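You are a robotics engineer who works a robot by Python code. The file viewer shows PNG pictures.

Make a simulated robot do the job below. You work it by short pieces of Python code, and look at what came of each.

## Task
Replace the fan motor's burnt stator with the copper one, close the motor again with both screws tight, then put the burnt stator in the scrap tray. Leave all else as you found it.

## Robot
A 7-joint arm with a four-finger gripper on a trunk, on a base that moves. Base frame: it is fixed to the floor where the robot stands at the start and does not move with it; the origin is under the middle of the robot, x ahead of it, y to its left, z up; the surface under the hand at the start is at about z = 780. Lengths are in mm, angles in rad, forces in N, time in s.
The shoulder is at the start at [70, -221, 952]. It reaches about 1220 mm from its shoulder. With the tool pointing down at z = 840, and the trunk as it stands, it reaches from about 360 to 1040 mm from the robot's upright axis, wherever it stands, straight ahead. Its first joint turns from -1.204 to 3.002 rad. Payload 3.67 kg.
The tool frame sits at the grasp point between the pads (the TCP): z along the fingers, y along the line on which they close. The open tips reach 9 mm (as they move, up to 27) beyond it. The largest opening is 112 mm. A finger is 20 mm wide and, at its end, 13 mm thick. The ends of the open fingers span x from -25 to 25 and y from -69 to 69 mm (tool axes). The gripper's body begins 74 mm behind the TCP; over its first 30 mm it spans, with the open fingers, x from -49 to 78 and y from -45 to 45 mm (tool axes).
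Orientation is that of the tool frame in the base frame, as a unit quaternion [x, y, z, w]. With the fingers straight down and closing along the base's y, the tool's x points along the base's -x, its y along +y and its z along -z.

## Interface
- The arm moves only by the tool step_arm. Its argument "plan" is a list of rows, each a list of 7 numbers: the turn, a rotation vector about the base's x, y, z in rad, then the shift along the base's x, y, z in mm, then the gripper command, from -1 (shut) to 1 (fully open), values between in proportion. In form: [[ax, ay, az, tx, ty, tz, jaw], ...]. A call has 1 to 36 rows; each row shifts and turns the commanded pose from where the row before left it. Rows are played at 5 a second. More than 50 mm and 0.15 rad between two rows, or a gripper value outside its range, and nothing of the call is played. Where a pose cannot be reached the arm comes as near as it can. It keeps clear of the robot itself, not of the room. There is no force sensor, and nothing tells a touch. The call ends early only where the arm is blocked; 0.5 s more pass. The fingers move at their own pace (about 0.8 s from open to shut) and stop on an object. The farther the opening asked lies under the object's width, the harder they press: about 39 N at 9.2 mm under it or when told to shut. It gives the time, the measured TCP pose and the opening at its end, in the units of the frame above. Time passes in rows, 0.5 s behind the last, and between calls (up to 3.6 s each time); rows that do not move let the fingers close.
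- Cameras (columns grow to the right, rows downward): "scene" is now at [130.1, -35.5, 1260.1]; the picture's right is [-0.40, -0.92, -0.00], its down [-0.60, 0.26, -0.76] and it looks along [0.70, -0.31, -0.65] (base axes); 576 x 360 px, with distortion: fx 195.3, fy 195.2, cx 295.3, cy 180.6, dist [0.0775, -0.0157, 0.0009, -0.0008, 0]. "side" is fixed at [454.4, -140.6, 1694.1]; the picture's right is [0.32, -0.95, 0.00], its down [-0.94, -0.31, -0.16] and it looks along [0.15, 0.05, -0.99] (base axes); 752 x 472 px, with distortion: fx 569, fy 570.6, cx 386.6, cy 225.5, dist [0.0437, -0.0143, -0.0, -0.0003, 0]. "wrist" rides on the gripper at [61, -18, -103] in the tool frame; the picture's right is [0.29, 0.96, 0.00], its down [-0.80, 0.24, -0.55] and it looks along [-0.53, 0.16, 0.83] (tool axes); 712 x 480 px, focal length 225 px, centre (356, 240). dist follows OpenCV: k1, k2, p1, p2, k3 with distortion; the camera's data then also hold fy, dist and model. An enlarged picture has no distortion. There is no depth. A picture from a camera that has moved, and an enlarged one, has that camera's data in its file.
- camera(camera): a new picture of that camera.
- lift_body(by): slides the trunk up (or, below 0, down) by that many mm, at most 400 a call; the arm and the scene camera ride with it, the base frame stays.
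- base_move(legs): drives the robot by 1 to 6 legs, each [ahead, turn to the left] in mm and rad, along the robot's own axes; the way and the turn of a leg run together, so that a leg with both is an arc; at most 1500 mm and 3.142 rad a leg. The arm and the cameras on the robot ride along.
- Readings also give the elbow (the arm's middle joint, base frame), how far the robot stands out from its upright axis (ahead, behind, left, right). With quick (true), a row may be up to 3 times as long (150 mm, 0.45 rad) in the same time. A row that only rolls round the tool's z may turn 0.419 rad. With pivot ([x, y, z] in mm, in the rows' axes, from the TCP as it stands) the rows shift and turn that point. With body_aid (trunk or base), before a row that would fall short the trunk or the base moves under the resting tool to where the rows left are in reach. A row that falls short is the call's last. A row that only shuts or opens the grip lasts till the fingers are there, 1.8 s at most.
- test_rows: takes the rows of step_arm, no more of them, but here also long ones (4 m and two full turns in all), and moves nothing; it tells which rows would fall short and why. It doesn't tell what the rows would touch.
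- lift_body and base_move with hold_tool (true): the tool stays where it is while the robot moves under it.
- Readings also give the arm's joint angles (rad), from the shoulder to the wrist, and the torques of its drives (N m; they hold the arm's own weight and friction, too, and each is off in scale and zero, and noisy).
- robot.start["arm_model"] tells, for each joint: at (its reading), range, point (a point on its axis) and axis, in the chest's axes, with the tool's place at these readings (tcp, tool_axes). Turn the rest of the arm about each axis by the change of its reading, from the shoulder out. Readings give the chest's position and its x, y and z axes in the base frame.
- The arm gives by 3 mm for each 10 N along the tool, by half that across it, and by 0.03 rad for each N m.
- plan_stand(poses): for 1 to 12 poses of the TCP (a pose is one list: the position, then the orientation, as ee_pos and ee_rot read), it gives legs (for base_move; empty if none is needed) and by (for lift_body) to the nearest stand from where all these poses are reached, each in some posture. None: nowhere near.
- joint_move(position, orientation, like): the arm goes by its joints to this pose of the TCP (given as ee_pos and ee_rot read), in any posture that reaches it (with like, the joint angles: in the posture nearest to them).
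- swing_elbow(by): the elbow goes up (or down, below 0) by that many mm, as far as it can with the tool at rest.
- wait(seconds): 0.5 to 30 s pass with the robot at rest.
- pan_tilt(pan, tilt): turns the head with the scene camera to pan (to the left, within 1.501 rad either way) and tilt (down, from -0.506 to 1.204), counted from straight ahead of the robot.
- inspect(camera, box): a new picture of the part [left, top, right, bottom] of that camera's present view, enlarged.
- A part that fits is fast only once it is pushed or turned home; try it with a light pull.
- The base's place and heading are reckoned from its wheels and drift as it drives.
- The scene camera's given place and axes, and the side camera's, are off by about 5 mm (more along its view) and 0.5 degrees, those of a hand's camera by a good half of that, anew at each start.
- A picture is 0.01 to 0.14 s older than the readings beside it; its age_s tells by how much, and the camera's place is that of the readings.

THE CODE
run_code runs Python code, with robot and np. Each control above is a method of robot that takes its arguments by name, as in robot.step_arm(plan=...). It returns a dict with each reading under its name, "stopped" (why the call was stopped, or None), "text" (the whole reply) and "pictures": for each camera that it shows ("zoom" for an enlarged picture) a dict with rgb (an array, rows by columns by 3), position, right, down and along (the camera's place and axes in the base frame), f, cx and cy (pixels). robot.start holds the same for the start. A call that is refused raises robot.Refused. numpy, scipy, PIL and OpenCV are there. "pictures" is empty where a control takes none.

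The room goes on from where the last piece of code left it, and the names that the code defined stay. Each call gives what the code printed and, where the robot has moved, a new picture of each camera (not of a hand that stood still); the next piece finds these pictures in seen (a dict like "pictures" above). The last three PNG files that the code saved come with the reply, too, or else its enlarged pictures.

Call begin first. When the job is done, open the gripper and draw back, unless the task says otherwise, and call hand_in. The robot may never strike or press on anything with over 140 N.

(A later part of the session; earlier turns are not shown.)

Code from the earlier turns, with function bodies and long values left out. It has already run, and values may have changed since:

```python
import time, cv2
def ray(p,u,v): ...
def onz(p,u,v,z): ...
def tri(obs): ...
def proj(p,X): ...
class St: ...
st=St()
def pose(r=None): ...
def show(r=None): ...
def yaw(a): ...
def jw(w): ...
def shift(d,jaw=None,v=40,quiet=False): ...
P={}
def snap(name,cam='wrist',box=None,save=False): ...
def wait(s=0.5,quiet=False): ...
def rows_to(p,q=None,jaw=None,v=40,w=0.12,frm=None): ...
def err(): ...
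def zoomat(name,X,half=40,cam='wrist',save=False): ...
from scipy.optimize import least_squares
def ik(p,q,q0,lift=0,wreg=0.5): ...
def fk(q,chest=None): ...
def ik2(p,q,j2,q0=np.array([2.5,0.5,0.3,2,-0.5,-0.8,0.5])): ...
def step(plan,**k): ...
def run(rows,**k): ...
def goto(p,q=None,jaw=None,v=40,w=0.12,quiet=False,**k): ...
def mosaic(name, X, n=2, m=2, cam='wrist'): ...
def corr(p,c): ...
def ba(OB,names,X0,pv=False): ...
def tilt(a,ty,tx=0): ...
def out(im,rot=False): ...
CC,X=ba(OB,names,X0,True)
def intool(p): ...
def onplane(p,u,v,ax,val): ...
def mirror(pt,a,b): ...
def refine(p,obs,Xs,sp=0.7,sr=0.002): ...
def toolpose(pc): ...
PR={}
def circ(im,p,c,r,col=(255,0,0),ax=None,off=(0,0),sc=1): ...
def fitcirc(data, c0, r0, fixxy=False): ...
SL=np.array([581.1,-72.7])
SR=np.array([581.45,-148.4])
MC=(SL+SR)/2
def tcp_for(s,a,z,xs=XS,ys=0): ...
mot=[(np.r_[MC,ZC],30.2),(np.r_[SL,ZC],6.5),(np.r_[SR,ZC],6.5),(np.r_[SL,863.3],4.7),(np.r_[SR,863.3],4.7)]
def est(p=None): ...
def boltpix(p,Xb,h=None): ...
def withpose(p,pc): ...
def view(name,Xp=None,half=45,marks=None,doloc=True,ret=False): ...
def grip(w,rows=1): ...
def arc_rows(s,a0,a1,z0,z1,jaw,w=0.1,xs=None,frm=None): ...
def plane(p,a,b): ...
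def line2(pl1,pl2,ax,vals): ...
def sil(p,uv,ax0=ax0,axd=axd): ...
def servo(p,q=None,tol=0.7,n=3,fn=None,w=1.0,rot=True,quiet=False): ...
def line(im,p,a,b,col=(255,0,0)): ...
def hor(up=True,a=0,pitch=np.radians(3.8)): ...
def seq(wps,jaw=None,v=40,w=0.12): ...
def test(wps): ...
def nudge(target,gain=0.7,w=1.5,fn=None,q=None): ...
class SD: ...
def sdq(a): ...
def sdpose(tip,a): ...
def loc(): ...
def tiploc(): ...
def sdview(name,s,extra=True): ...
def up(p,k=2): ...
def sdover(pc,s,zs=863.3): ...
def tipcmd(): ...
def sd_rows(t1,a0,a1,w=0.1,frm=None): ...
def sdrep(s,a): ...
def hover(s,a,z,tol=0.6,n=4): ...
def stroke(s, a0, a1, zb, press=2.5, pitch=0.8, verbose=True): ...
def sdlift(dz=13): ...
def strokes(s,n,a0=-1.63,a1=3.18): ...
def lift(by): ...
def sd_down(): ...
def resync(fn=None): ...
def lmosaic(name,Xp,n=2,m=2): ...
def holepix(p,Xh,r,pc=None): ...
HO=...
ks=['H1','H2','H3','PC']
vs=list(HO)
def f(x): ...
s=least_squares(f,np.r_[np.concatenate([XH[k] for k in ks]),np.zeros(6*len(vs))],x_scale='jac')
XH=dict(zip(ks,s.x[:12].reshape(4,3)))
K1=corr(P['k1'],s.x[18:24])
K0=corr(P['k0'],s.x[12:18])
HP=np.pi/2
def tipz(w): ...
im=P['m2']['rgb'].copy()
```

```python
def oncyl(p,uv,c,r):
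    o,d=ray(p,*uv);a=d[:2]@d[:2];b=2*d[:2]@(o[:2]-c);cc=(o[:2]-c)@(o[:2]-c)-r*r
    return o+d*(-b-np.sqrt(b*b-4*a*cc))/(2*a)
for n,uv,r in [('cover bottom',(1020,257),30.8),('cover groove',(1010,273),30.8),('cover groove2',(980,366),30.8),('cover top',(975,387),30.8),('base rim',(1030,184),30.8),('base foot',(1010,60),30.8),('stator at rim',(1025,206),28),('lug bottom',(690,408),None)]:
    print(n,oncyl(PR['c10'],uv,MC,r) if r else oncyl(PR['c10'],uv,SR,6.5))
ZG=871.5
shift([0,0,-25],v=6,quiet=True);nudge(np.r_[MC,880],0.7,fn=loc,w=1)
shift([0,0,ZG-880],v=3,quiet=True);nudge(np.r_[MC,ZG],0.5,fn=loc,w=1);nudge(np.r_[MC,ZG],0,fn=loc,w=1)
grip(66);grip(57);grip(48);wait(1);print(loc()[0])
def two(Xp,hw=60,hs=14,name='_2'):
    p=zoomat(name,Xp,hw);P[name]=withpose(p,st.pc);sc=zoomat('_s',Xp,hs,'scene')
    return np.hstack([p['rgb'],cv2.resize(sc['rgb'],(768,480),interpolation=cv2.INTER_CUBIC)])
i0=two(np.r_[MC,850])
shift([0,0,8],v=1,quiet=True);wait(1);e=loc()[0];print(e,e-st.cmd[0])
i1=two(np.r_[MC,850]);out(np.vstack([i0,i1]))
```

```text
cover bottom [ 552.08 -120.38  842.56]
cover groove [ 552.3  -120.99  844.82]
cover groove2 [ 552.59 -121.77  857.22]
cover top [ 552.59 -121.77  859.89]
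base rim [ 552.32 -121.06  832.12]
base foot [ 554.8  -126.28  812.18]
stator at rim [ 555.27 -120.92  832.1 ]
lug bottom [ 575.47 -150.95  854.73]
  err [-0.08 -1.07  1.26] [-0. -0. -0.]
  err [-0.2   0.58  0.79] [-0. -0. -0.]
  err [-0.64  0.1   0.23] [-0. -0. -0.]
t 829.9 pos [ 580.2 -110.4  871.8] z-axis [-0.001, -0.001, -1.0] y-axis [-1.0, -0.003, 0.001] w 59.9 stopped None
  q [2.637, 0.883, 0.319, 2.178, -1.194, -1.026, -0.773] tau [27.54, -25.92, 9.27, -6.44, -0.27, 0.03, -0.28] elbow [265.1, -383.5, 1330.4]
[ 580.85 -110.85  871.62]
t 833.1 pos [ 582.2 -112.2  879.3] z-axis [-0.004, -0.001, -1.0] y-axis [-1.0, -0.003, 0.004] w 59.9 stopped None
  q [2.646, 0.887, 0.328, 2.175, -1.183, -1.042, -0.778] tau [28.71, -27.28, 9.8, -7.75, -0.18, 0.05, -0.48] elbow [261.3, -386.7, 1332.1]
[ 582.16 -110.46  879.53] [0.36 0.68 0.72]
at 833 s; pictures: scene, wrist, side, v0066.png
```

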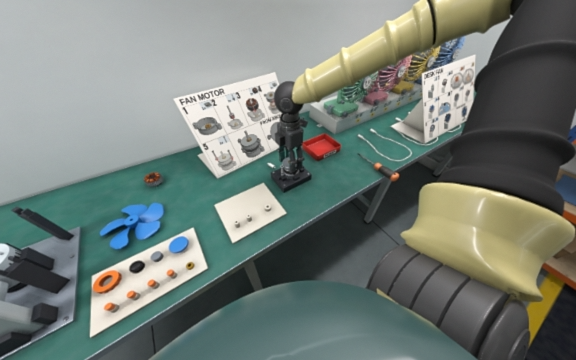

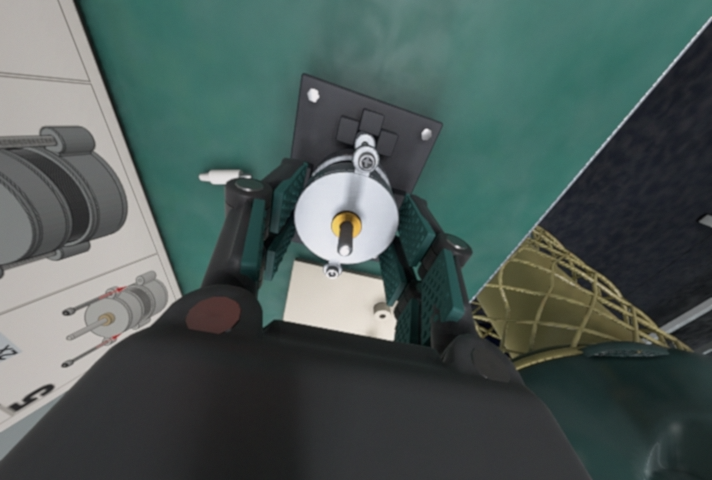

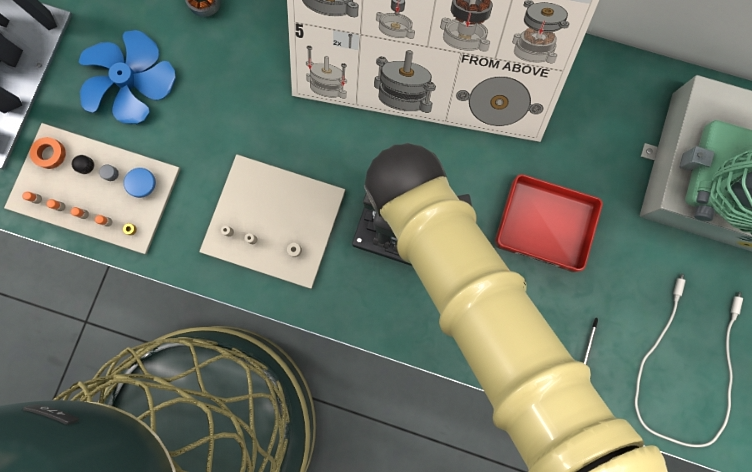

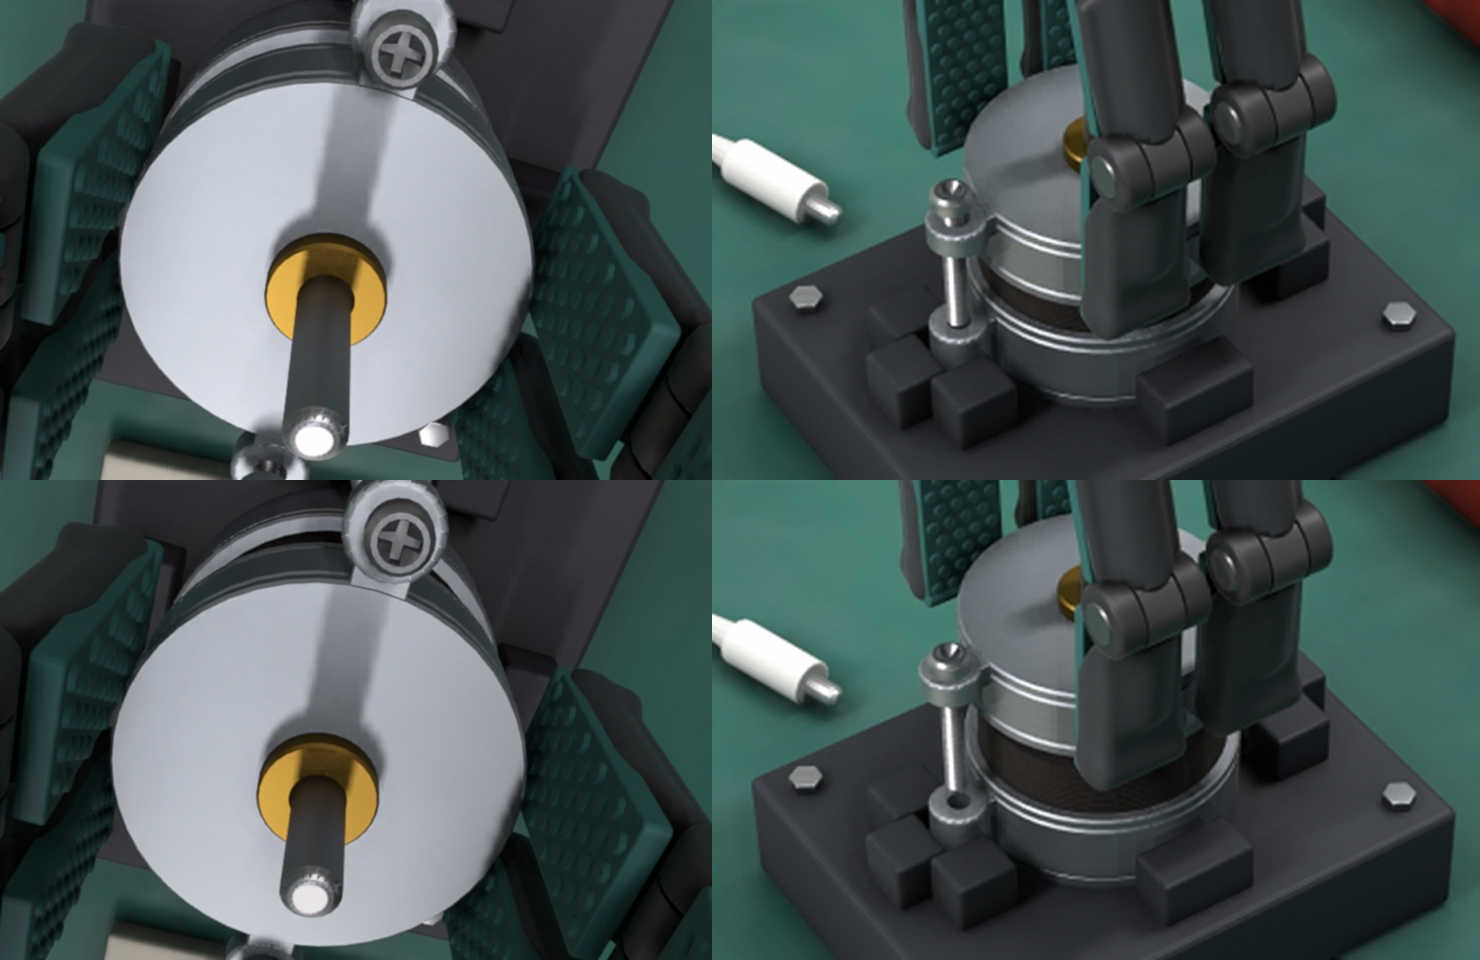

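```python
ims=[]
for z in (893,908,925):
    e=loc()[0];d=np.r_[MC,z]-e;d[:2]*=0.6
    shift(d,v=2,quiet=True);wait(1,True);e=loc()[0];print(e-np.r_[MC,0],st.last['joint torques'])
    ims.append(two(np.r_[MC,(z-20+850)/2],70,18))
out(np.vstack(ims))
```

```text
[ -0.38  -0.53 891.31] [29.26, -27.65, 9.95, -7.45, -0.28, 0.08, -0.34]
[ -0.21  -0.35 908.87] [27.99, -27.73, 10.18, -7.58, -0.14, 0.09, -0.3]
[ -1.13  -0.15 925.57] [27.84, -28.88, 9.48, -8.21, -0.3, -0.05, -0.31]
at 842 s; pictures: scene, wrist, side, v0067.png
```

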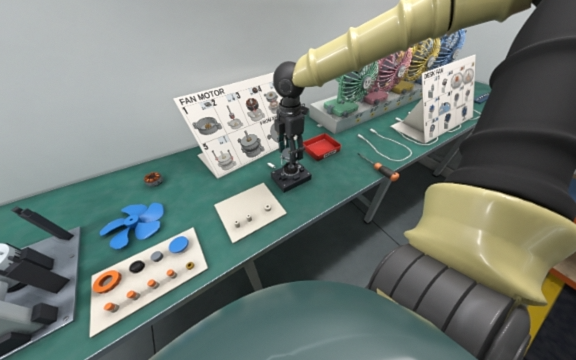

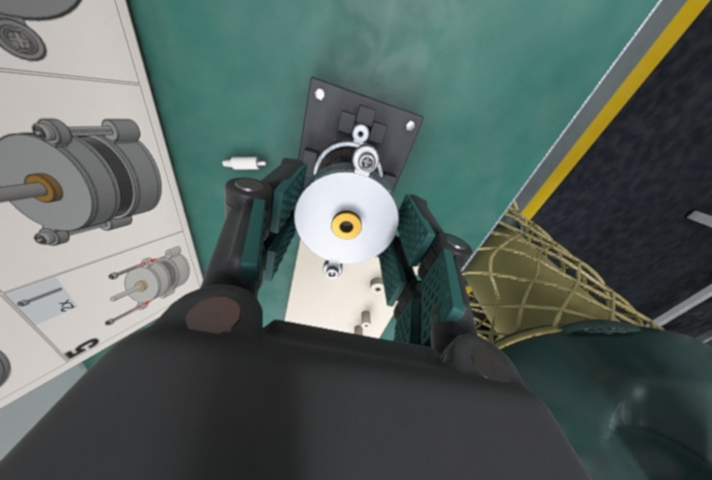

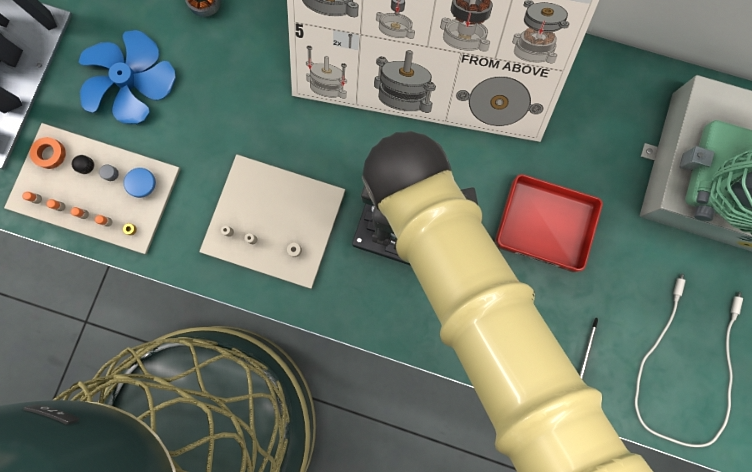

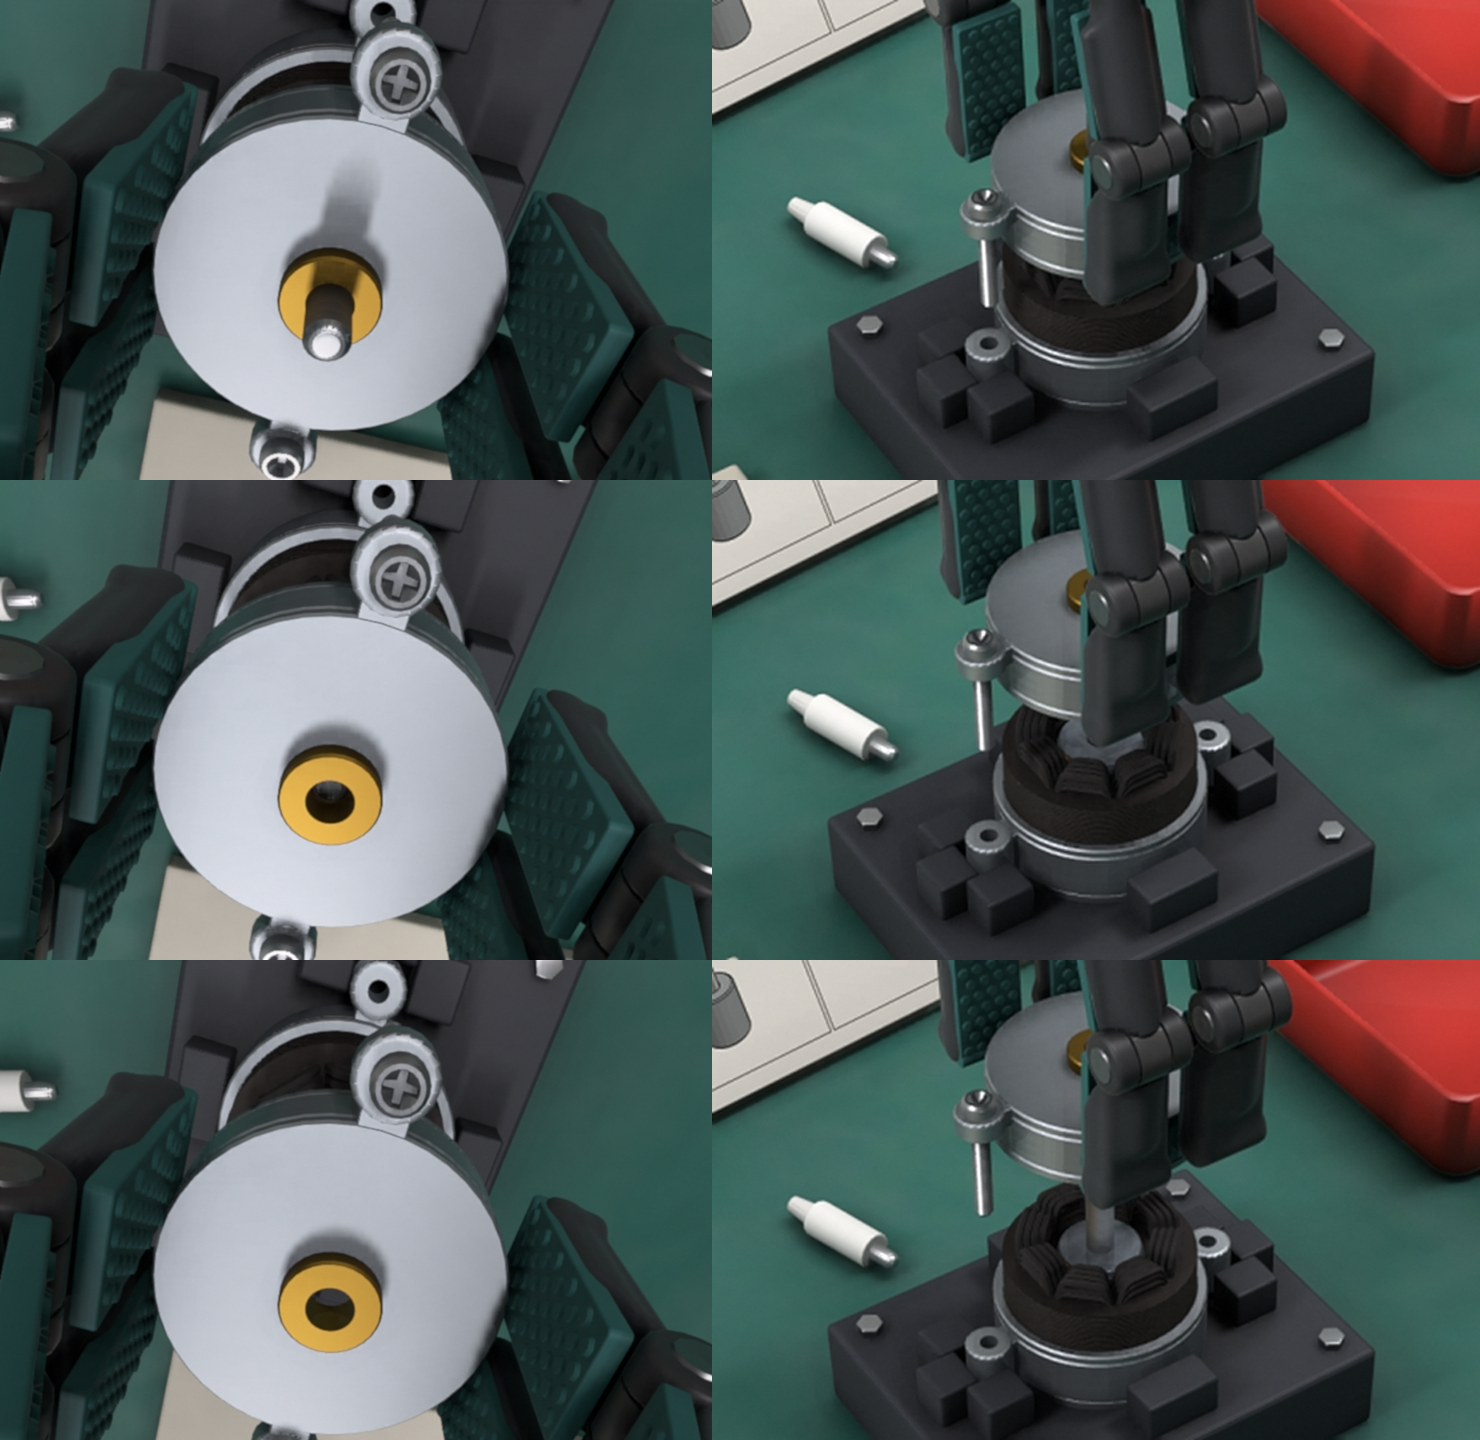

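```python
CB=[270,130,430,300];ref_cover=snap('refcover',box=CB)
shift([0,0,40],v=8,quiet=True)
CP=np.array([570,125.])
goto(np.r_[CP,965],v=15,quiet=True);goto(np.r_[CP,845],v=12);nudge(np.r_[CP,845],0.8,q=yaw(HP))
ims=[]
for dz in (-11,-8):
    shift([0,0,dz],v=1.5,quiet=True);wait(1,True);e=est()[0];st.pc=corr(snap('_f'),CC);print(e,st.last['joint torques'])
    ims.append(two(np.r_[CP,810],80,16))
out(np.vstack(ims))
```

```text
t 849.6 pos [568.9 123.6 847.3] z-axis [-0.004, -0.001, -1.0] y-axis [-1.0, -0.003, 0.004] w 59.9 stopped None
  q [2.44, 0.414, 0.565, 2.204, -1.061, -0.768, -0.408] tau [36.18, -6.29, 7.35, -7.31, -0.2, 0.14, -0.4] elbow [403.4, -177.8, 1400.6]
  err [-1.32 -1.45  1.57] [-1.8   2.04  4.32]
[570.91 126.53 833.91] [35.79, -6.02, 6.83, -6.85, -0.26, 0.05, -0.39]
[569.38 126.41 824.61] [36.07, -5.51, 7.03, -7.43, -0.2, -0.02, -0.33]
at 857 s; pictures: scene, wrist, side, v0068.png
```

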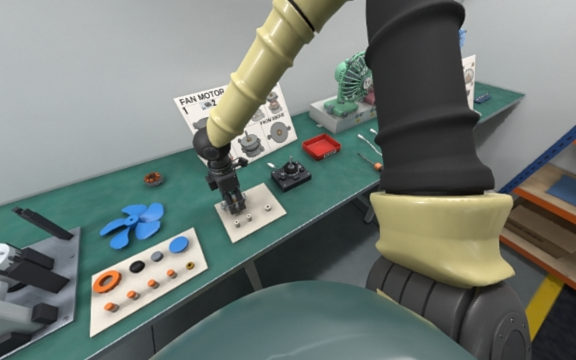

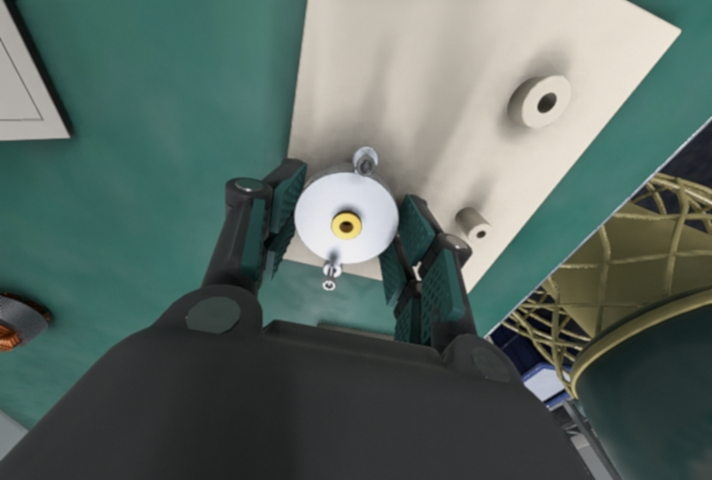

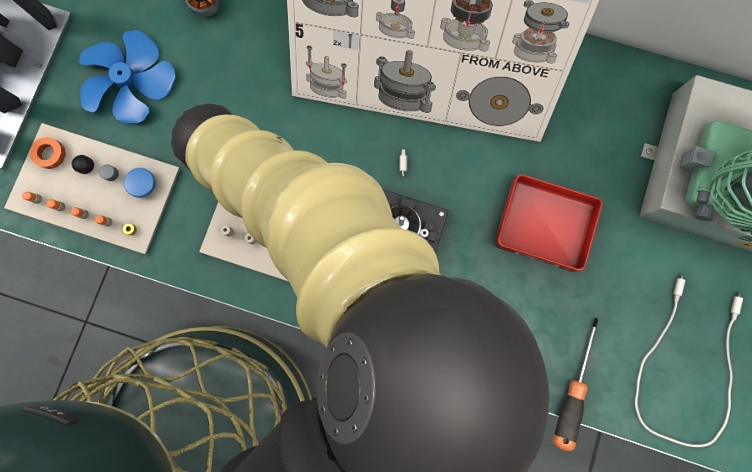

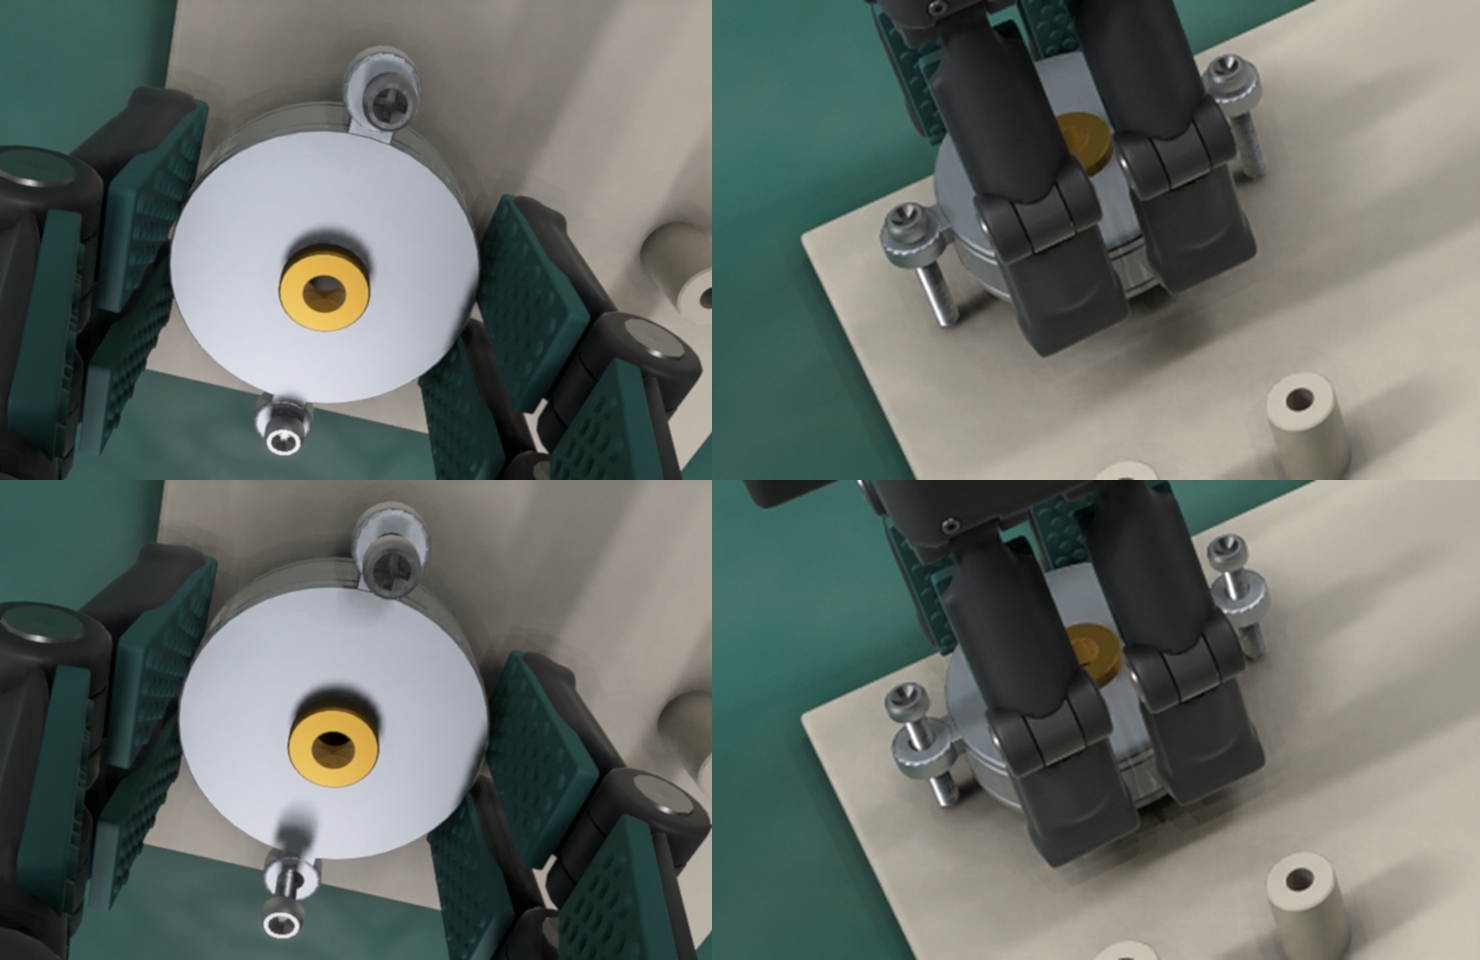

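```python
def touchdown(z_free,steps=6,dz=1.2,thr=1.6,fn=est):
    e0=fn()[0];shift([0,0,z_free-e0[2]],v=2,quiet=True);wait(1,True);e=fn()[0];off=e[2]-st.cmd[0][2];tau0=np.array(st.last['joint torques'])
    print('free',e,off,tau0)
    for i in range(steps):
        shift([0,0,-dz],quiet=True);wait(.8,True);e=fn()[0];lag=e[2]-st.cmd[0][2]-off;tau=np.array(st.last['joint torques'])
        print(e,'lag %.1f'%lag,tau-tau0)
        if lag>thr: break
    return e
e=touchdown(821)
st.coverpose=est();print(st.coverpose[0])
shift([0,0,1.0],quiet=True)
grip(58);grip(64);grip(76);wait(1,True);st.pc=corr(snap('_f'),CC)
i0=two(np.r_[CP,810],80,16)
shift([0,0,25],v=5,quiet=True);shift([0,0,45],v=15,quiet=True);wait(1,True);st.pc=corr(snap('_f'),CC)
i1=two(np.r_[CP,810],60,16);out(np.vstack([i0,i1]))
```

```text
free [570.41 126.52 820.99] -0.13589734917081842 [36.72 -5.21  7.18 -7.12 -0.24 -0.06 -0.31]
[570.09 126.35 820.21] lag 0.4 [-0.82  0.01 -0.28  0.94  0.11  0.05 -0.11]
[569.87 125.77 818.1 ] lag -0.5 [-0.36  0.82  0.18  0.93 -0.01  0.12 -0.01]
[569.87 125.77 818.1 ] lag 0.7 [-0.05 -0.16 -0.51  0.5  -0.04  0.06 -0.12]
[569.92 125.78 818.1 ] lag 1.9 [-1.57  0.11 -1.19  0.64 -0.05 -0.04  0.01]
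[569.92 125.78 818.1 ]
at 871 s; pictures: scene, wrist, side, v0069.png
```

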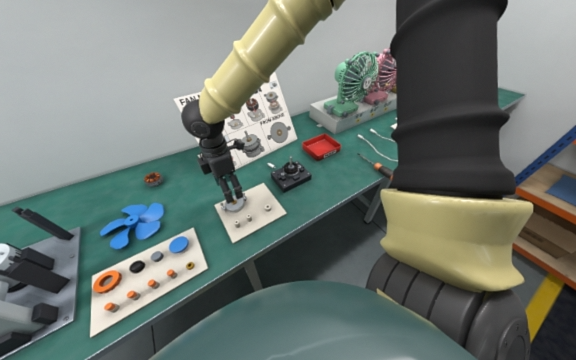

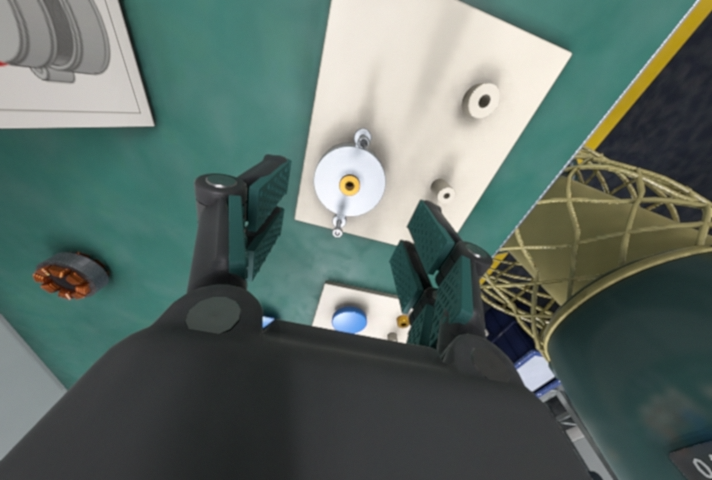

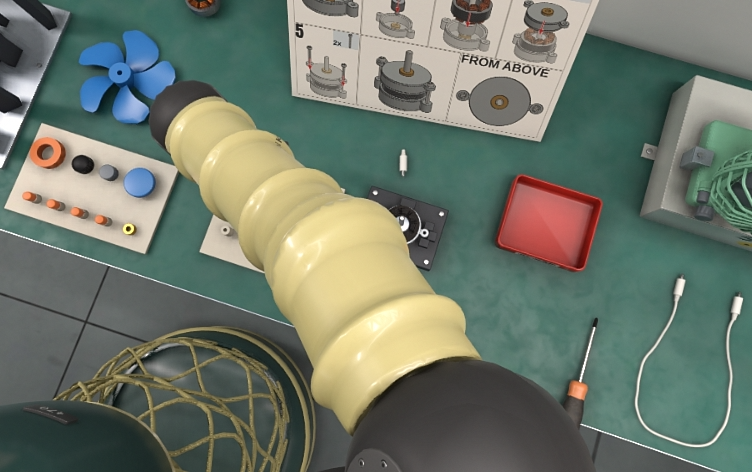

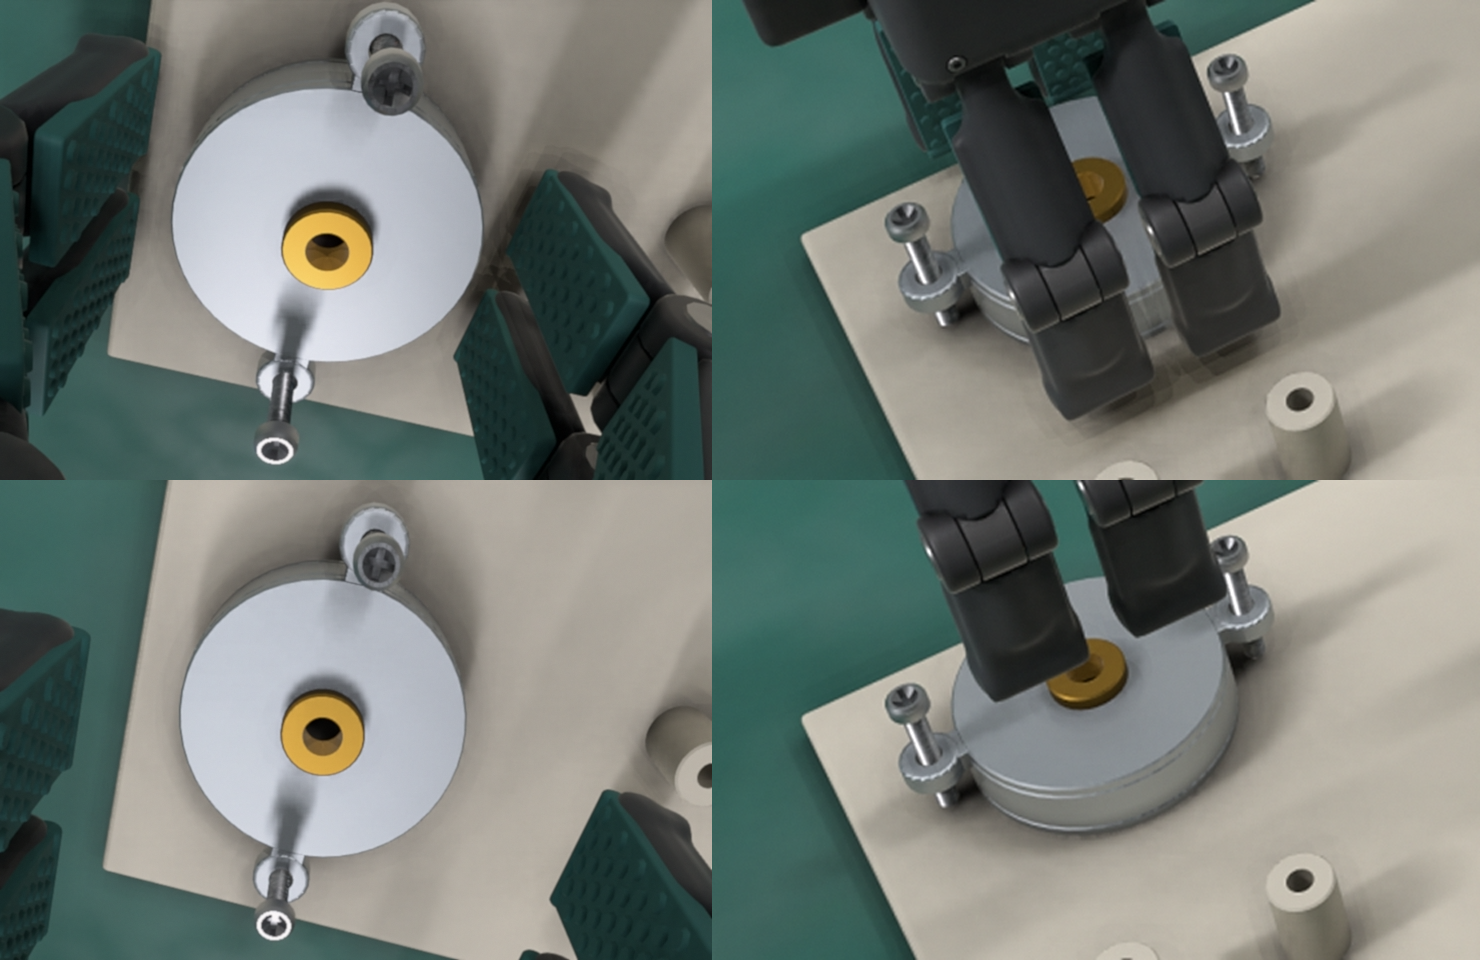

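```python
goto([570,60,940],yaw(0.8),v=20,quiet=True)
goto([620,-111,935],yaw(0),jaw=1,v=20,quiet=True);wait(1.5,True)
lmosaic('b0',np.r_[MC,840],2,2);out(P['b0']['rgb'])
goto([575,-111,935],tilt(0,0.3),v=20,quiet=True)
goto([562,-111,903],tilt(0,0.55),v=15);wait(1.5,True)
lmosaic('b1',np.r_[MC,845],2,2);out(np.clip(255*(P['b1']['rgb']/255.)**0.65,0,255).astype(np.uint8))
```

```text
b0 [-1.15 -1.51  1.01] ABCD 0.18
t 878.6 pos [ 561.3 -111.5  902.9] z-axis [0.517, 0.005, -0.856] y-axis [-0.007, 1.0, 0.002] w 111.3 stopped None
  q [2.801, 0.019, -0.337, 2.468, -0.932, 0.307, 0.686] tau [25.54, -8.1, -0.44, -8.29, -0.11, 0.62, -0.54] elbow [274.6, -12.9, 1530.3]
b1 [ 0.03 -0.95 -0.46] BCD 0.15
at 880 s; pictures: scene, wrist, side, v0070.png, v0071.png
```

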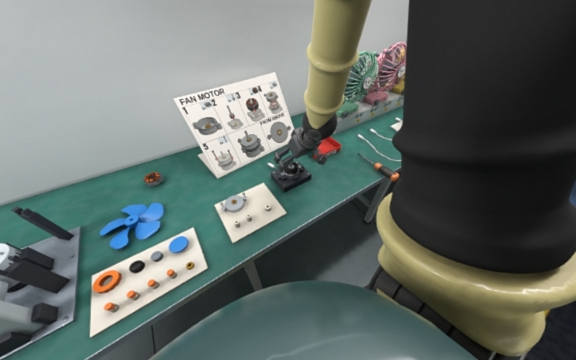

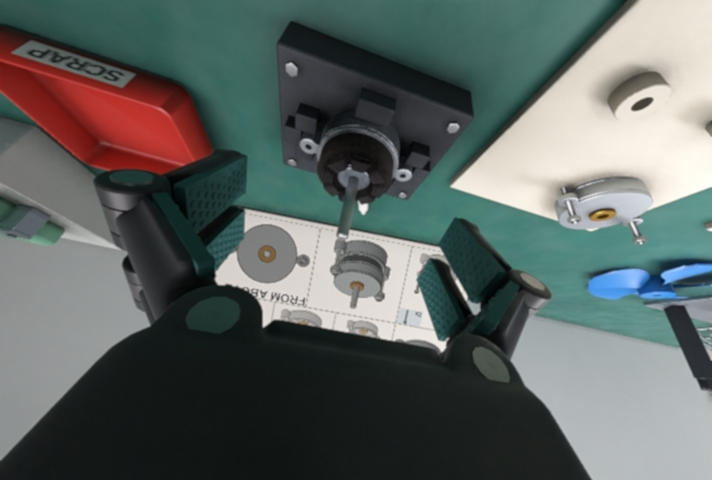

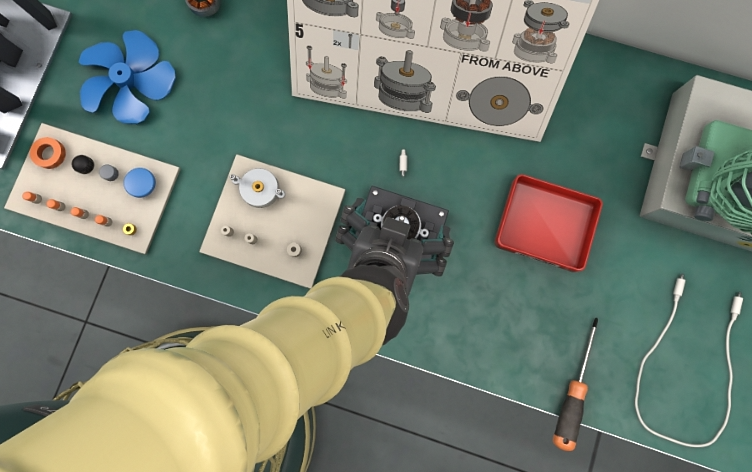

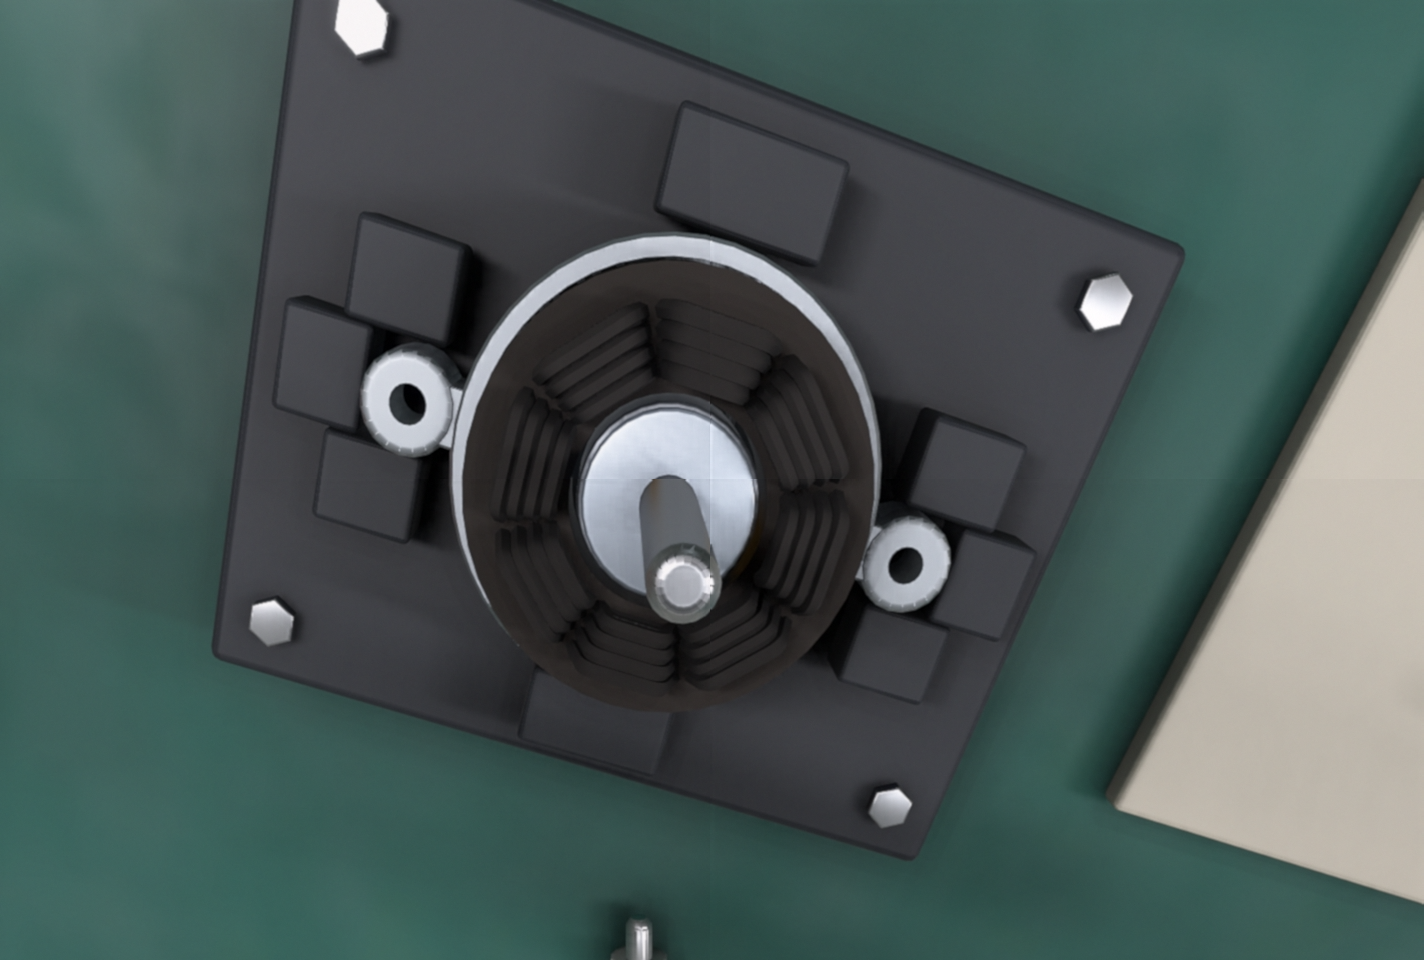

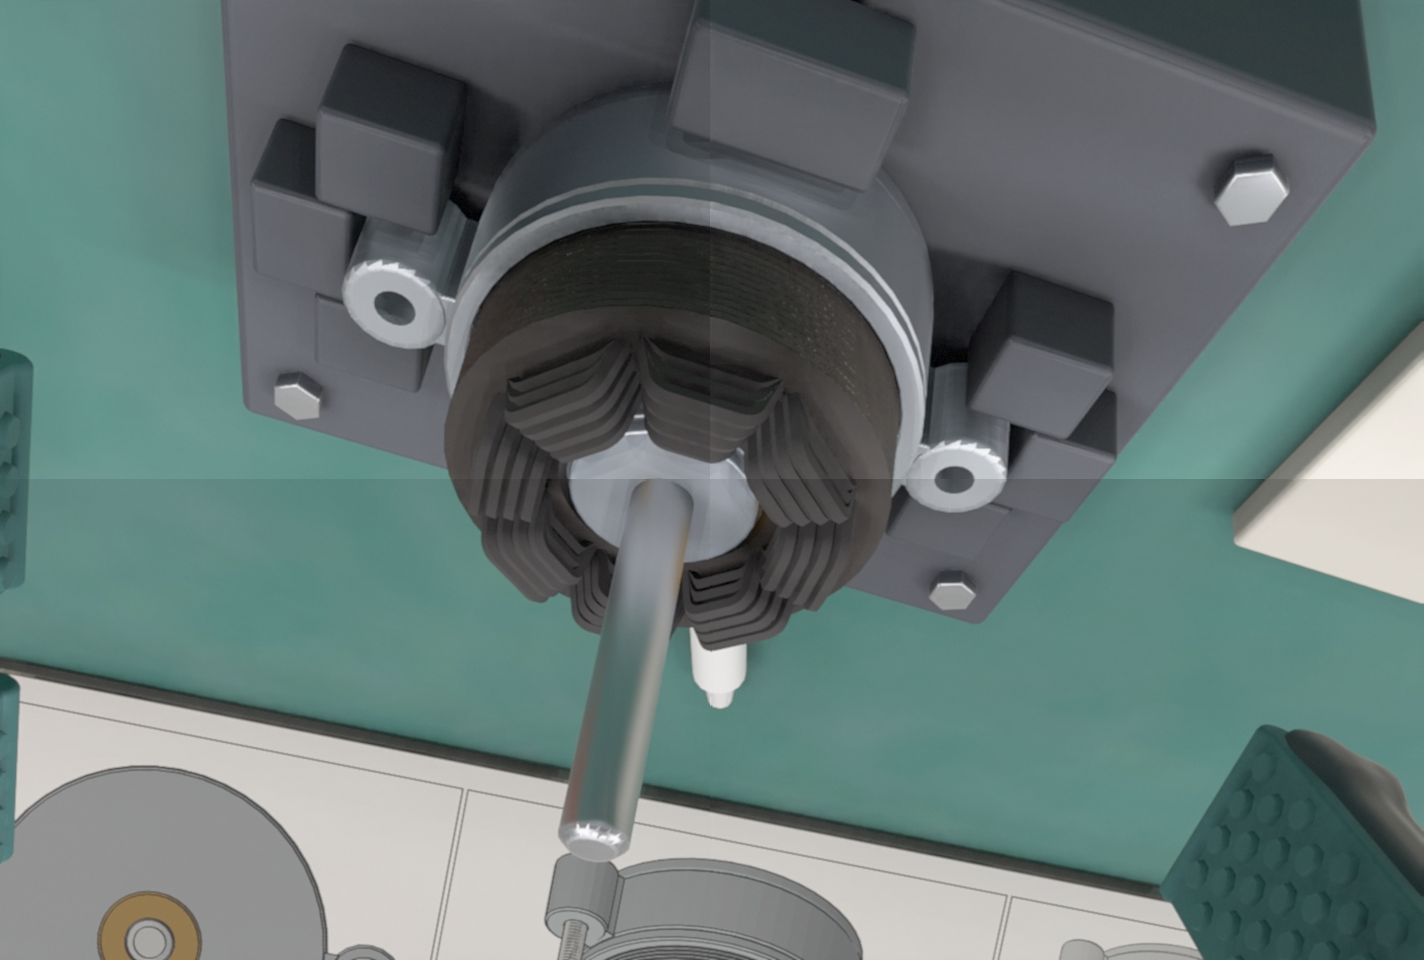

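```python
b0,b1=P['b0'],P['b1']
LR=tri([(b0,407.5,404),(b1,394.5,308)]);LL=tri([(b0,905,565),(b1,954,479)]);print('lugs',LR,LL);LR,LL=LR[0],LL[0]
print('shaft top',tri([(b0,683,585),(b1,595,849)]))
print('stator top',fitcirc([(b1,[(445,430),(490,347),(640,306),(760,330),(860,410),(893,500),(850,585)]),(b0,[(462,490),(490,600),(560,682),(670,712),(800,660),(862,560)])],np.r_[MC,845],28))
print('stator at rim',fitcirc([(b1,[(475,320),(550,245),(660,221),(790,255),(885,360)]),(b0,[(500,345),(580,277),(680,256),(790,300),(855,390)])],np.r_[MC,832],28))
print('base rim outer',fitcirc([(b1,[(460,300),(550,222),(670,197),(800,235),(900,335)]),(b0,[(452,460),(490,330),(580,255),(690,235),(800,280),(878,440)])],np.r_[MC,832],30.5))
print('rotor top',fitcirc([(b1,[(568,480),(600,540),(700,561),(757,510)]),(b0,[(581,500),(610,428),(670,406),(740,440),(757,500),(640,590)])],np.r_[MC,845],11))
print('coil top',tri([(b0,775,362),(b1,755,418)]))
print('hole r',np.linalg.norm(onz(b0,389,404,829.5)-onz(b0,426,404,829.5))/2)
goto([575,-111,935],tilt(0,0.3),v=15,w=0.06);goto([590,-111,945],yaw(0),v=15,w=0.06)
```

```text
lugs (array([ 581.97, -148.78,  829.49]), [0.11, 0.11]) (array([580.87, -73.26, 829.64]), [0.06, 0.06])
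shaft top (array([ 581.22, -111.27,  896.15]), [0.21, 0.21])
stator top (array([ 581.16, -110.93,  845.75,   27.91]), np.float64(0.3364363787938345))
stator at rim (array([ 581.17, -111.11,  833.16,   28.16]), np.float64(0.5751373910538007))
base rim outer (array([ 581.13, -111.07,  832.3 ,   30.39]), np.float64(0.3986440494416854))
rotor top (array([ 580.77, -111.28,  847.98,   11.69]), np.float64(0.29232159633782295))
coil top (array([ 561.3 , -104.55,  849.73]), [0.75, 0.75])
hole r 2.5884568175038187
t 881.5 pos [ 574.9 -111.2  933.5] z-axis [0.295, -0.001, -0.956] y-axis [-0.006, 1.0, -0.003] w 111.3 stopped None
  q [2.929, 0.442, -0.079, 2.32, -0.986, -0.417, 0.654] tau [24.59, -19.68, 4.18, -10.47, -0.23, 0.52, -0.37] elbow [207.2, -218.6, 1500.4]
t 883.1 pos [ 590.2 -110.4  944.8] z-axis [-0.002, 0.002, -1.0] y-axis [-0.002, 1.0, 0.002] w 111.3 stopped None
  q [2.829, 0.541, 0.068, 2.133, -0.749, -0.841, 0.457] tau [27.53, -20.5, 5.28, -10.84, -0.25, 0.11, -0.3] elbow [238.9, -256.4, 1467.0]
at 883 s; pictures: scene, wrist, side
```

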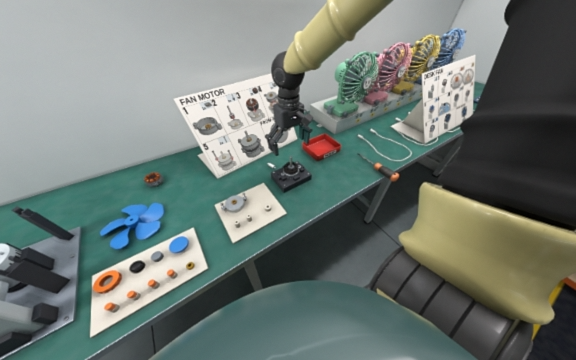

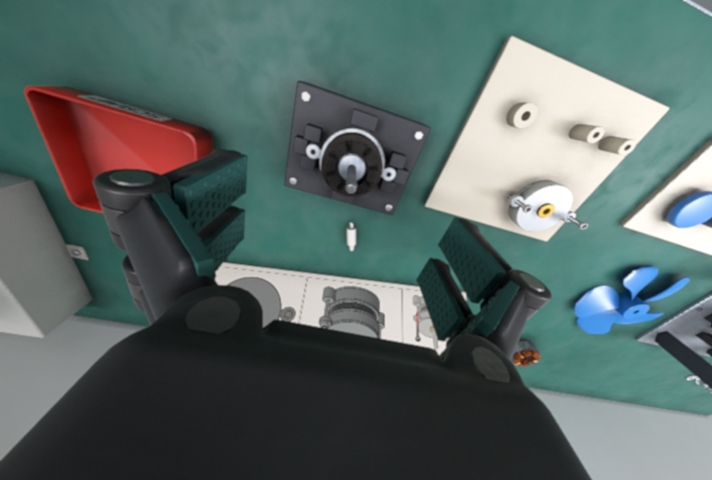

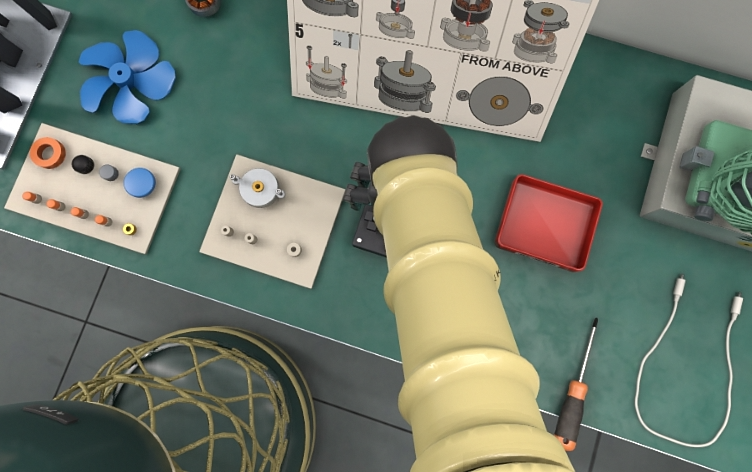

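```python
MC2=np.array([581.25,-111.05]);ZS=860.6
goto(np.r_[MC2,935],yaw(HP),jaw=jw(70),v=15,quiet=True);wait(1,True);resync(loc);show()
goto(np.r_[MC2,885],v=8,quiet=True);nudge(np.r_[MC2,885],0.8,fn=loc,q=yaw(HP))
shift([0,0,-18],v=5,quiet=True);nudge(np.r_[MC2,867],0.7,fn=loc,w=1)
shift([0,0,ZS-867],v=3,quiet=True);nudge(np.r_[MC2,ZS],0.5,fn=loc,w=1);nudge(np.r_[MC2,ZS],0,fn=loc,w=1)
grip(60);grip(52);grip(43);wait(1);e=loc()[0];print(e);st.stator_grasp=e
i0=two(np.r_[MC2,840],70,15);ref_st=snap('refst',box=CB)
shift([0,0,7],v=1,quiet=True);wait(1);e=loc()[0];print(e,e-st.cmd[0])
i1=two(np.r_[MC2,840],70,15);out(np.vstack([i0,i1]))
```

```text
resync [ 0.47 -1.35  0.05]
t 887.3 pos [ 581.4 -111.4  935.1] z-axis [0.0, -0.0, -1.0] y-axis [-1.0, -0.006, 0.0] w 69.8 stopped None
  q [2.759, 0.845, 0.297, 2.154, -1.063, -1.086, -0.853] tau [26.98, -28.21, 9.17, -8.28, -0.18, -0.02, -0.34] elbow [234.9, -374.5, 1366.1]
  err [-1.19  0.03  0.76] [-1.46  0.57  4.33]
  err [0.34 0.97 1.07] [-0. -0. -0.]
  err [ 1.05  0.2  -0.26] [-0. -0. -0.]
  err [ 0.77  1.14 -0.5 ] [-0. -0. -0.]
t 900.3 pos [ 582.5 -112.   859.6] z-axis [0.0, 0.0, -1.0] y-axis [-1.0, 0.003, 0.0] w 54.2 stopped None
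  q [2.637, 0.833, 0.271, 2.178, -1.171, -0.956, -0.784] tau [29.94, -26.33, 9.38, -7.24, -0.35, 0.02, -0.45] elbow [272.5, -370.9, 1348.8]
[ 581.93 -110.54  859.8 ]
t 903.2 pos [ 579.9 -113.1  866.8] z-axis [-0.003, 0.003, -1.0] y-axis [-1.0, 0.004, 0.003] w 54.2 stopped None
  q [2.651, 0.838, 0.267, 2.178, -1.162, -0.965, -0.792] tau [30.72, -27.17, 9.48, -7.43, -0.27, -0.3, -0.36] elbow [270.8, -372.9, 1347.7]
[ 580.91 -112.13  866.  ] [-0.53 -0.28 -0.38]
at 903 s; pictures: scene, wrist, side, v0072.png
```

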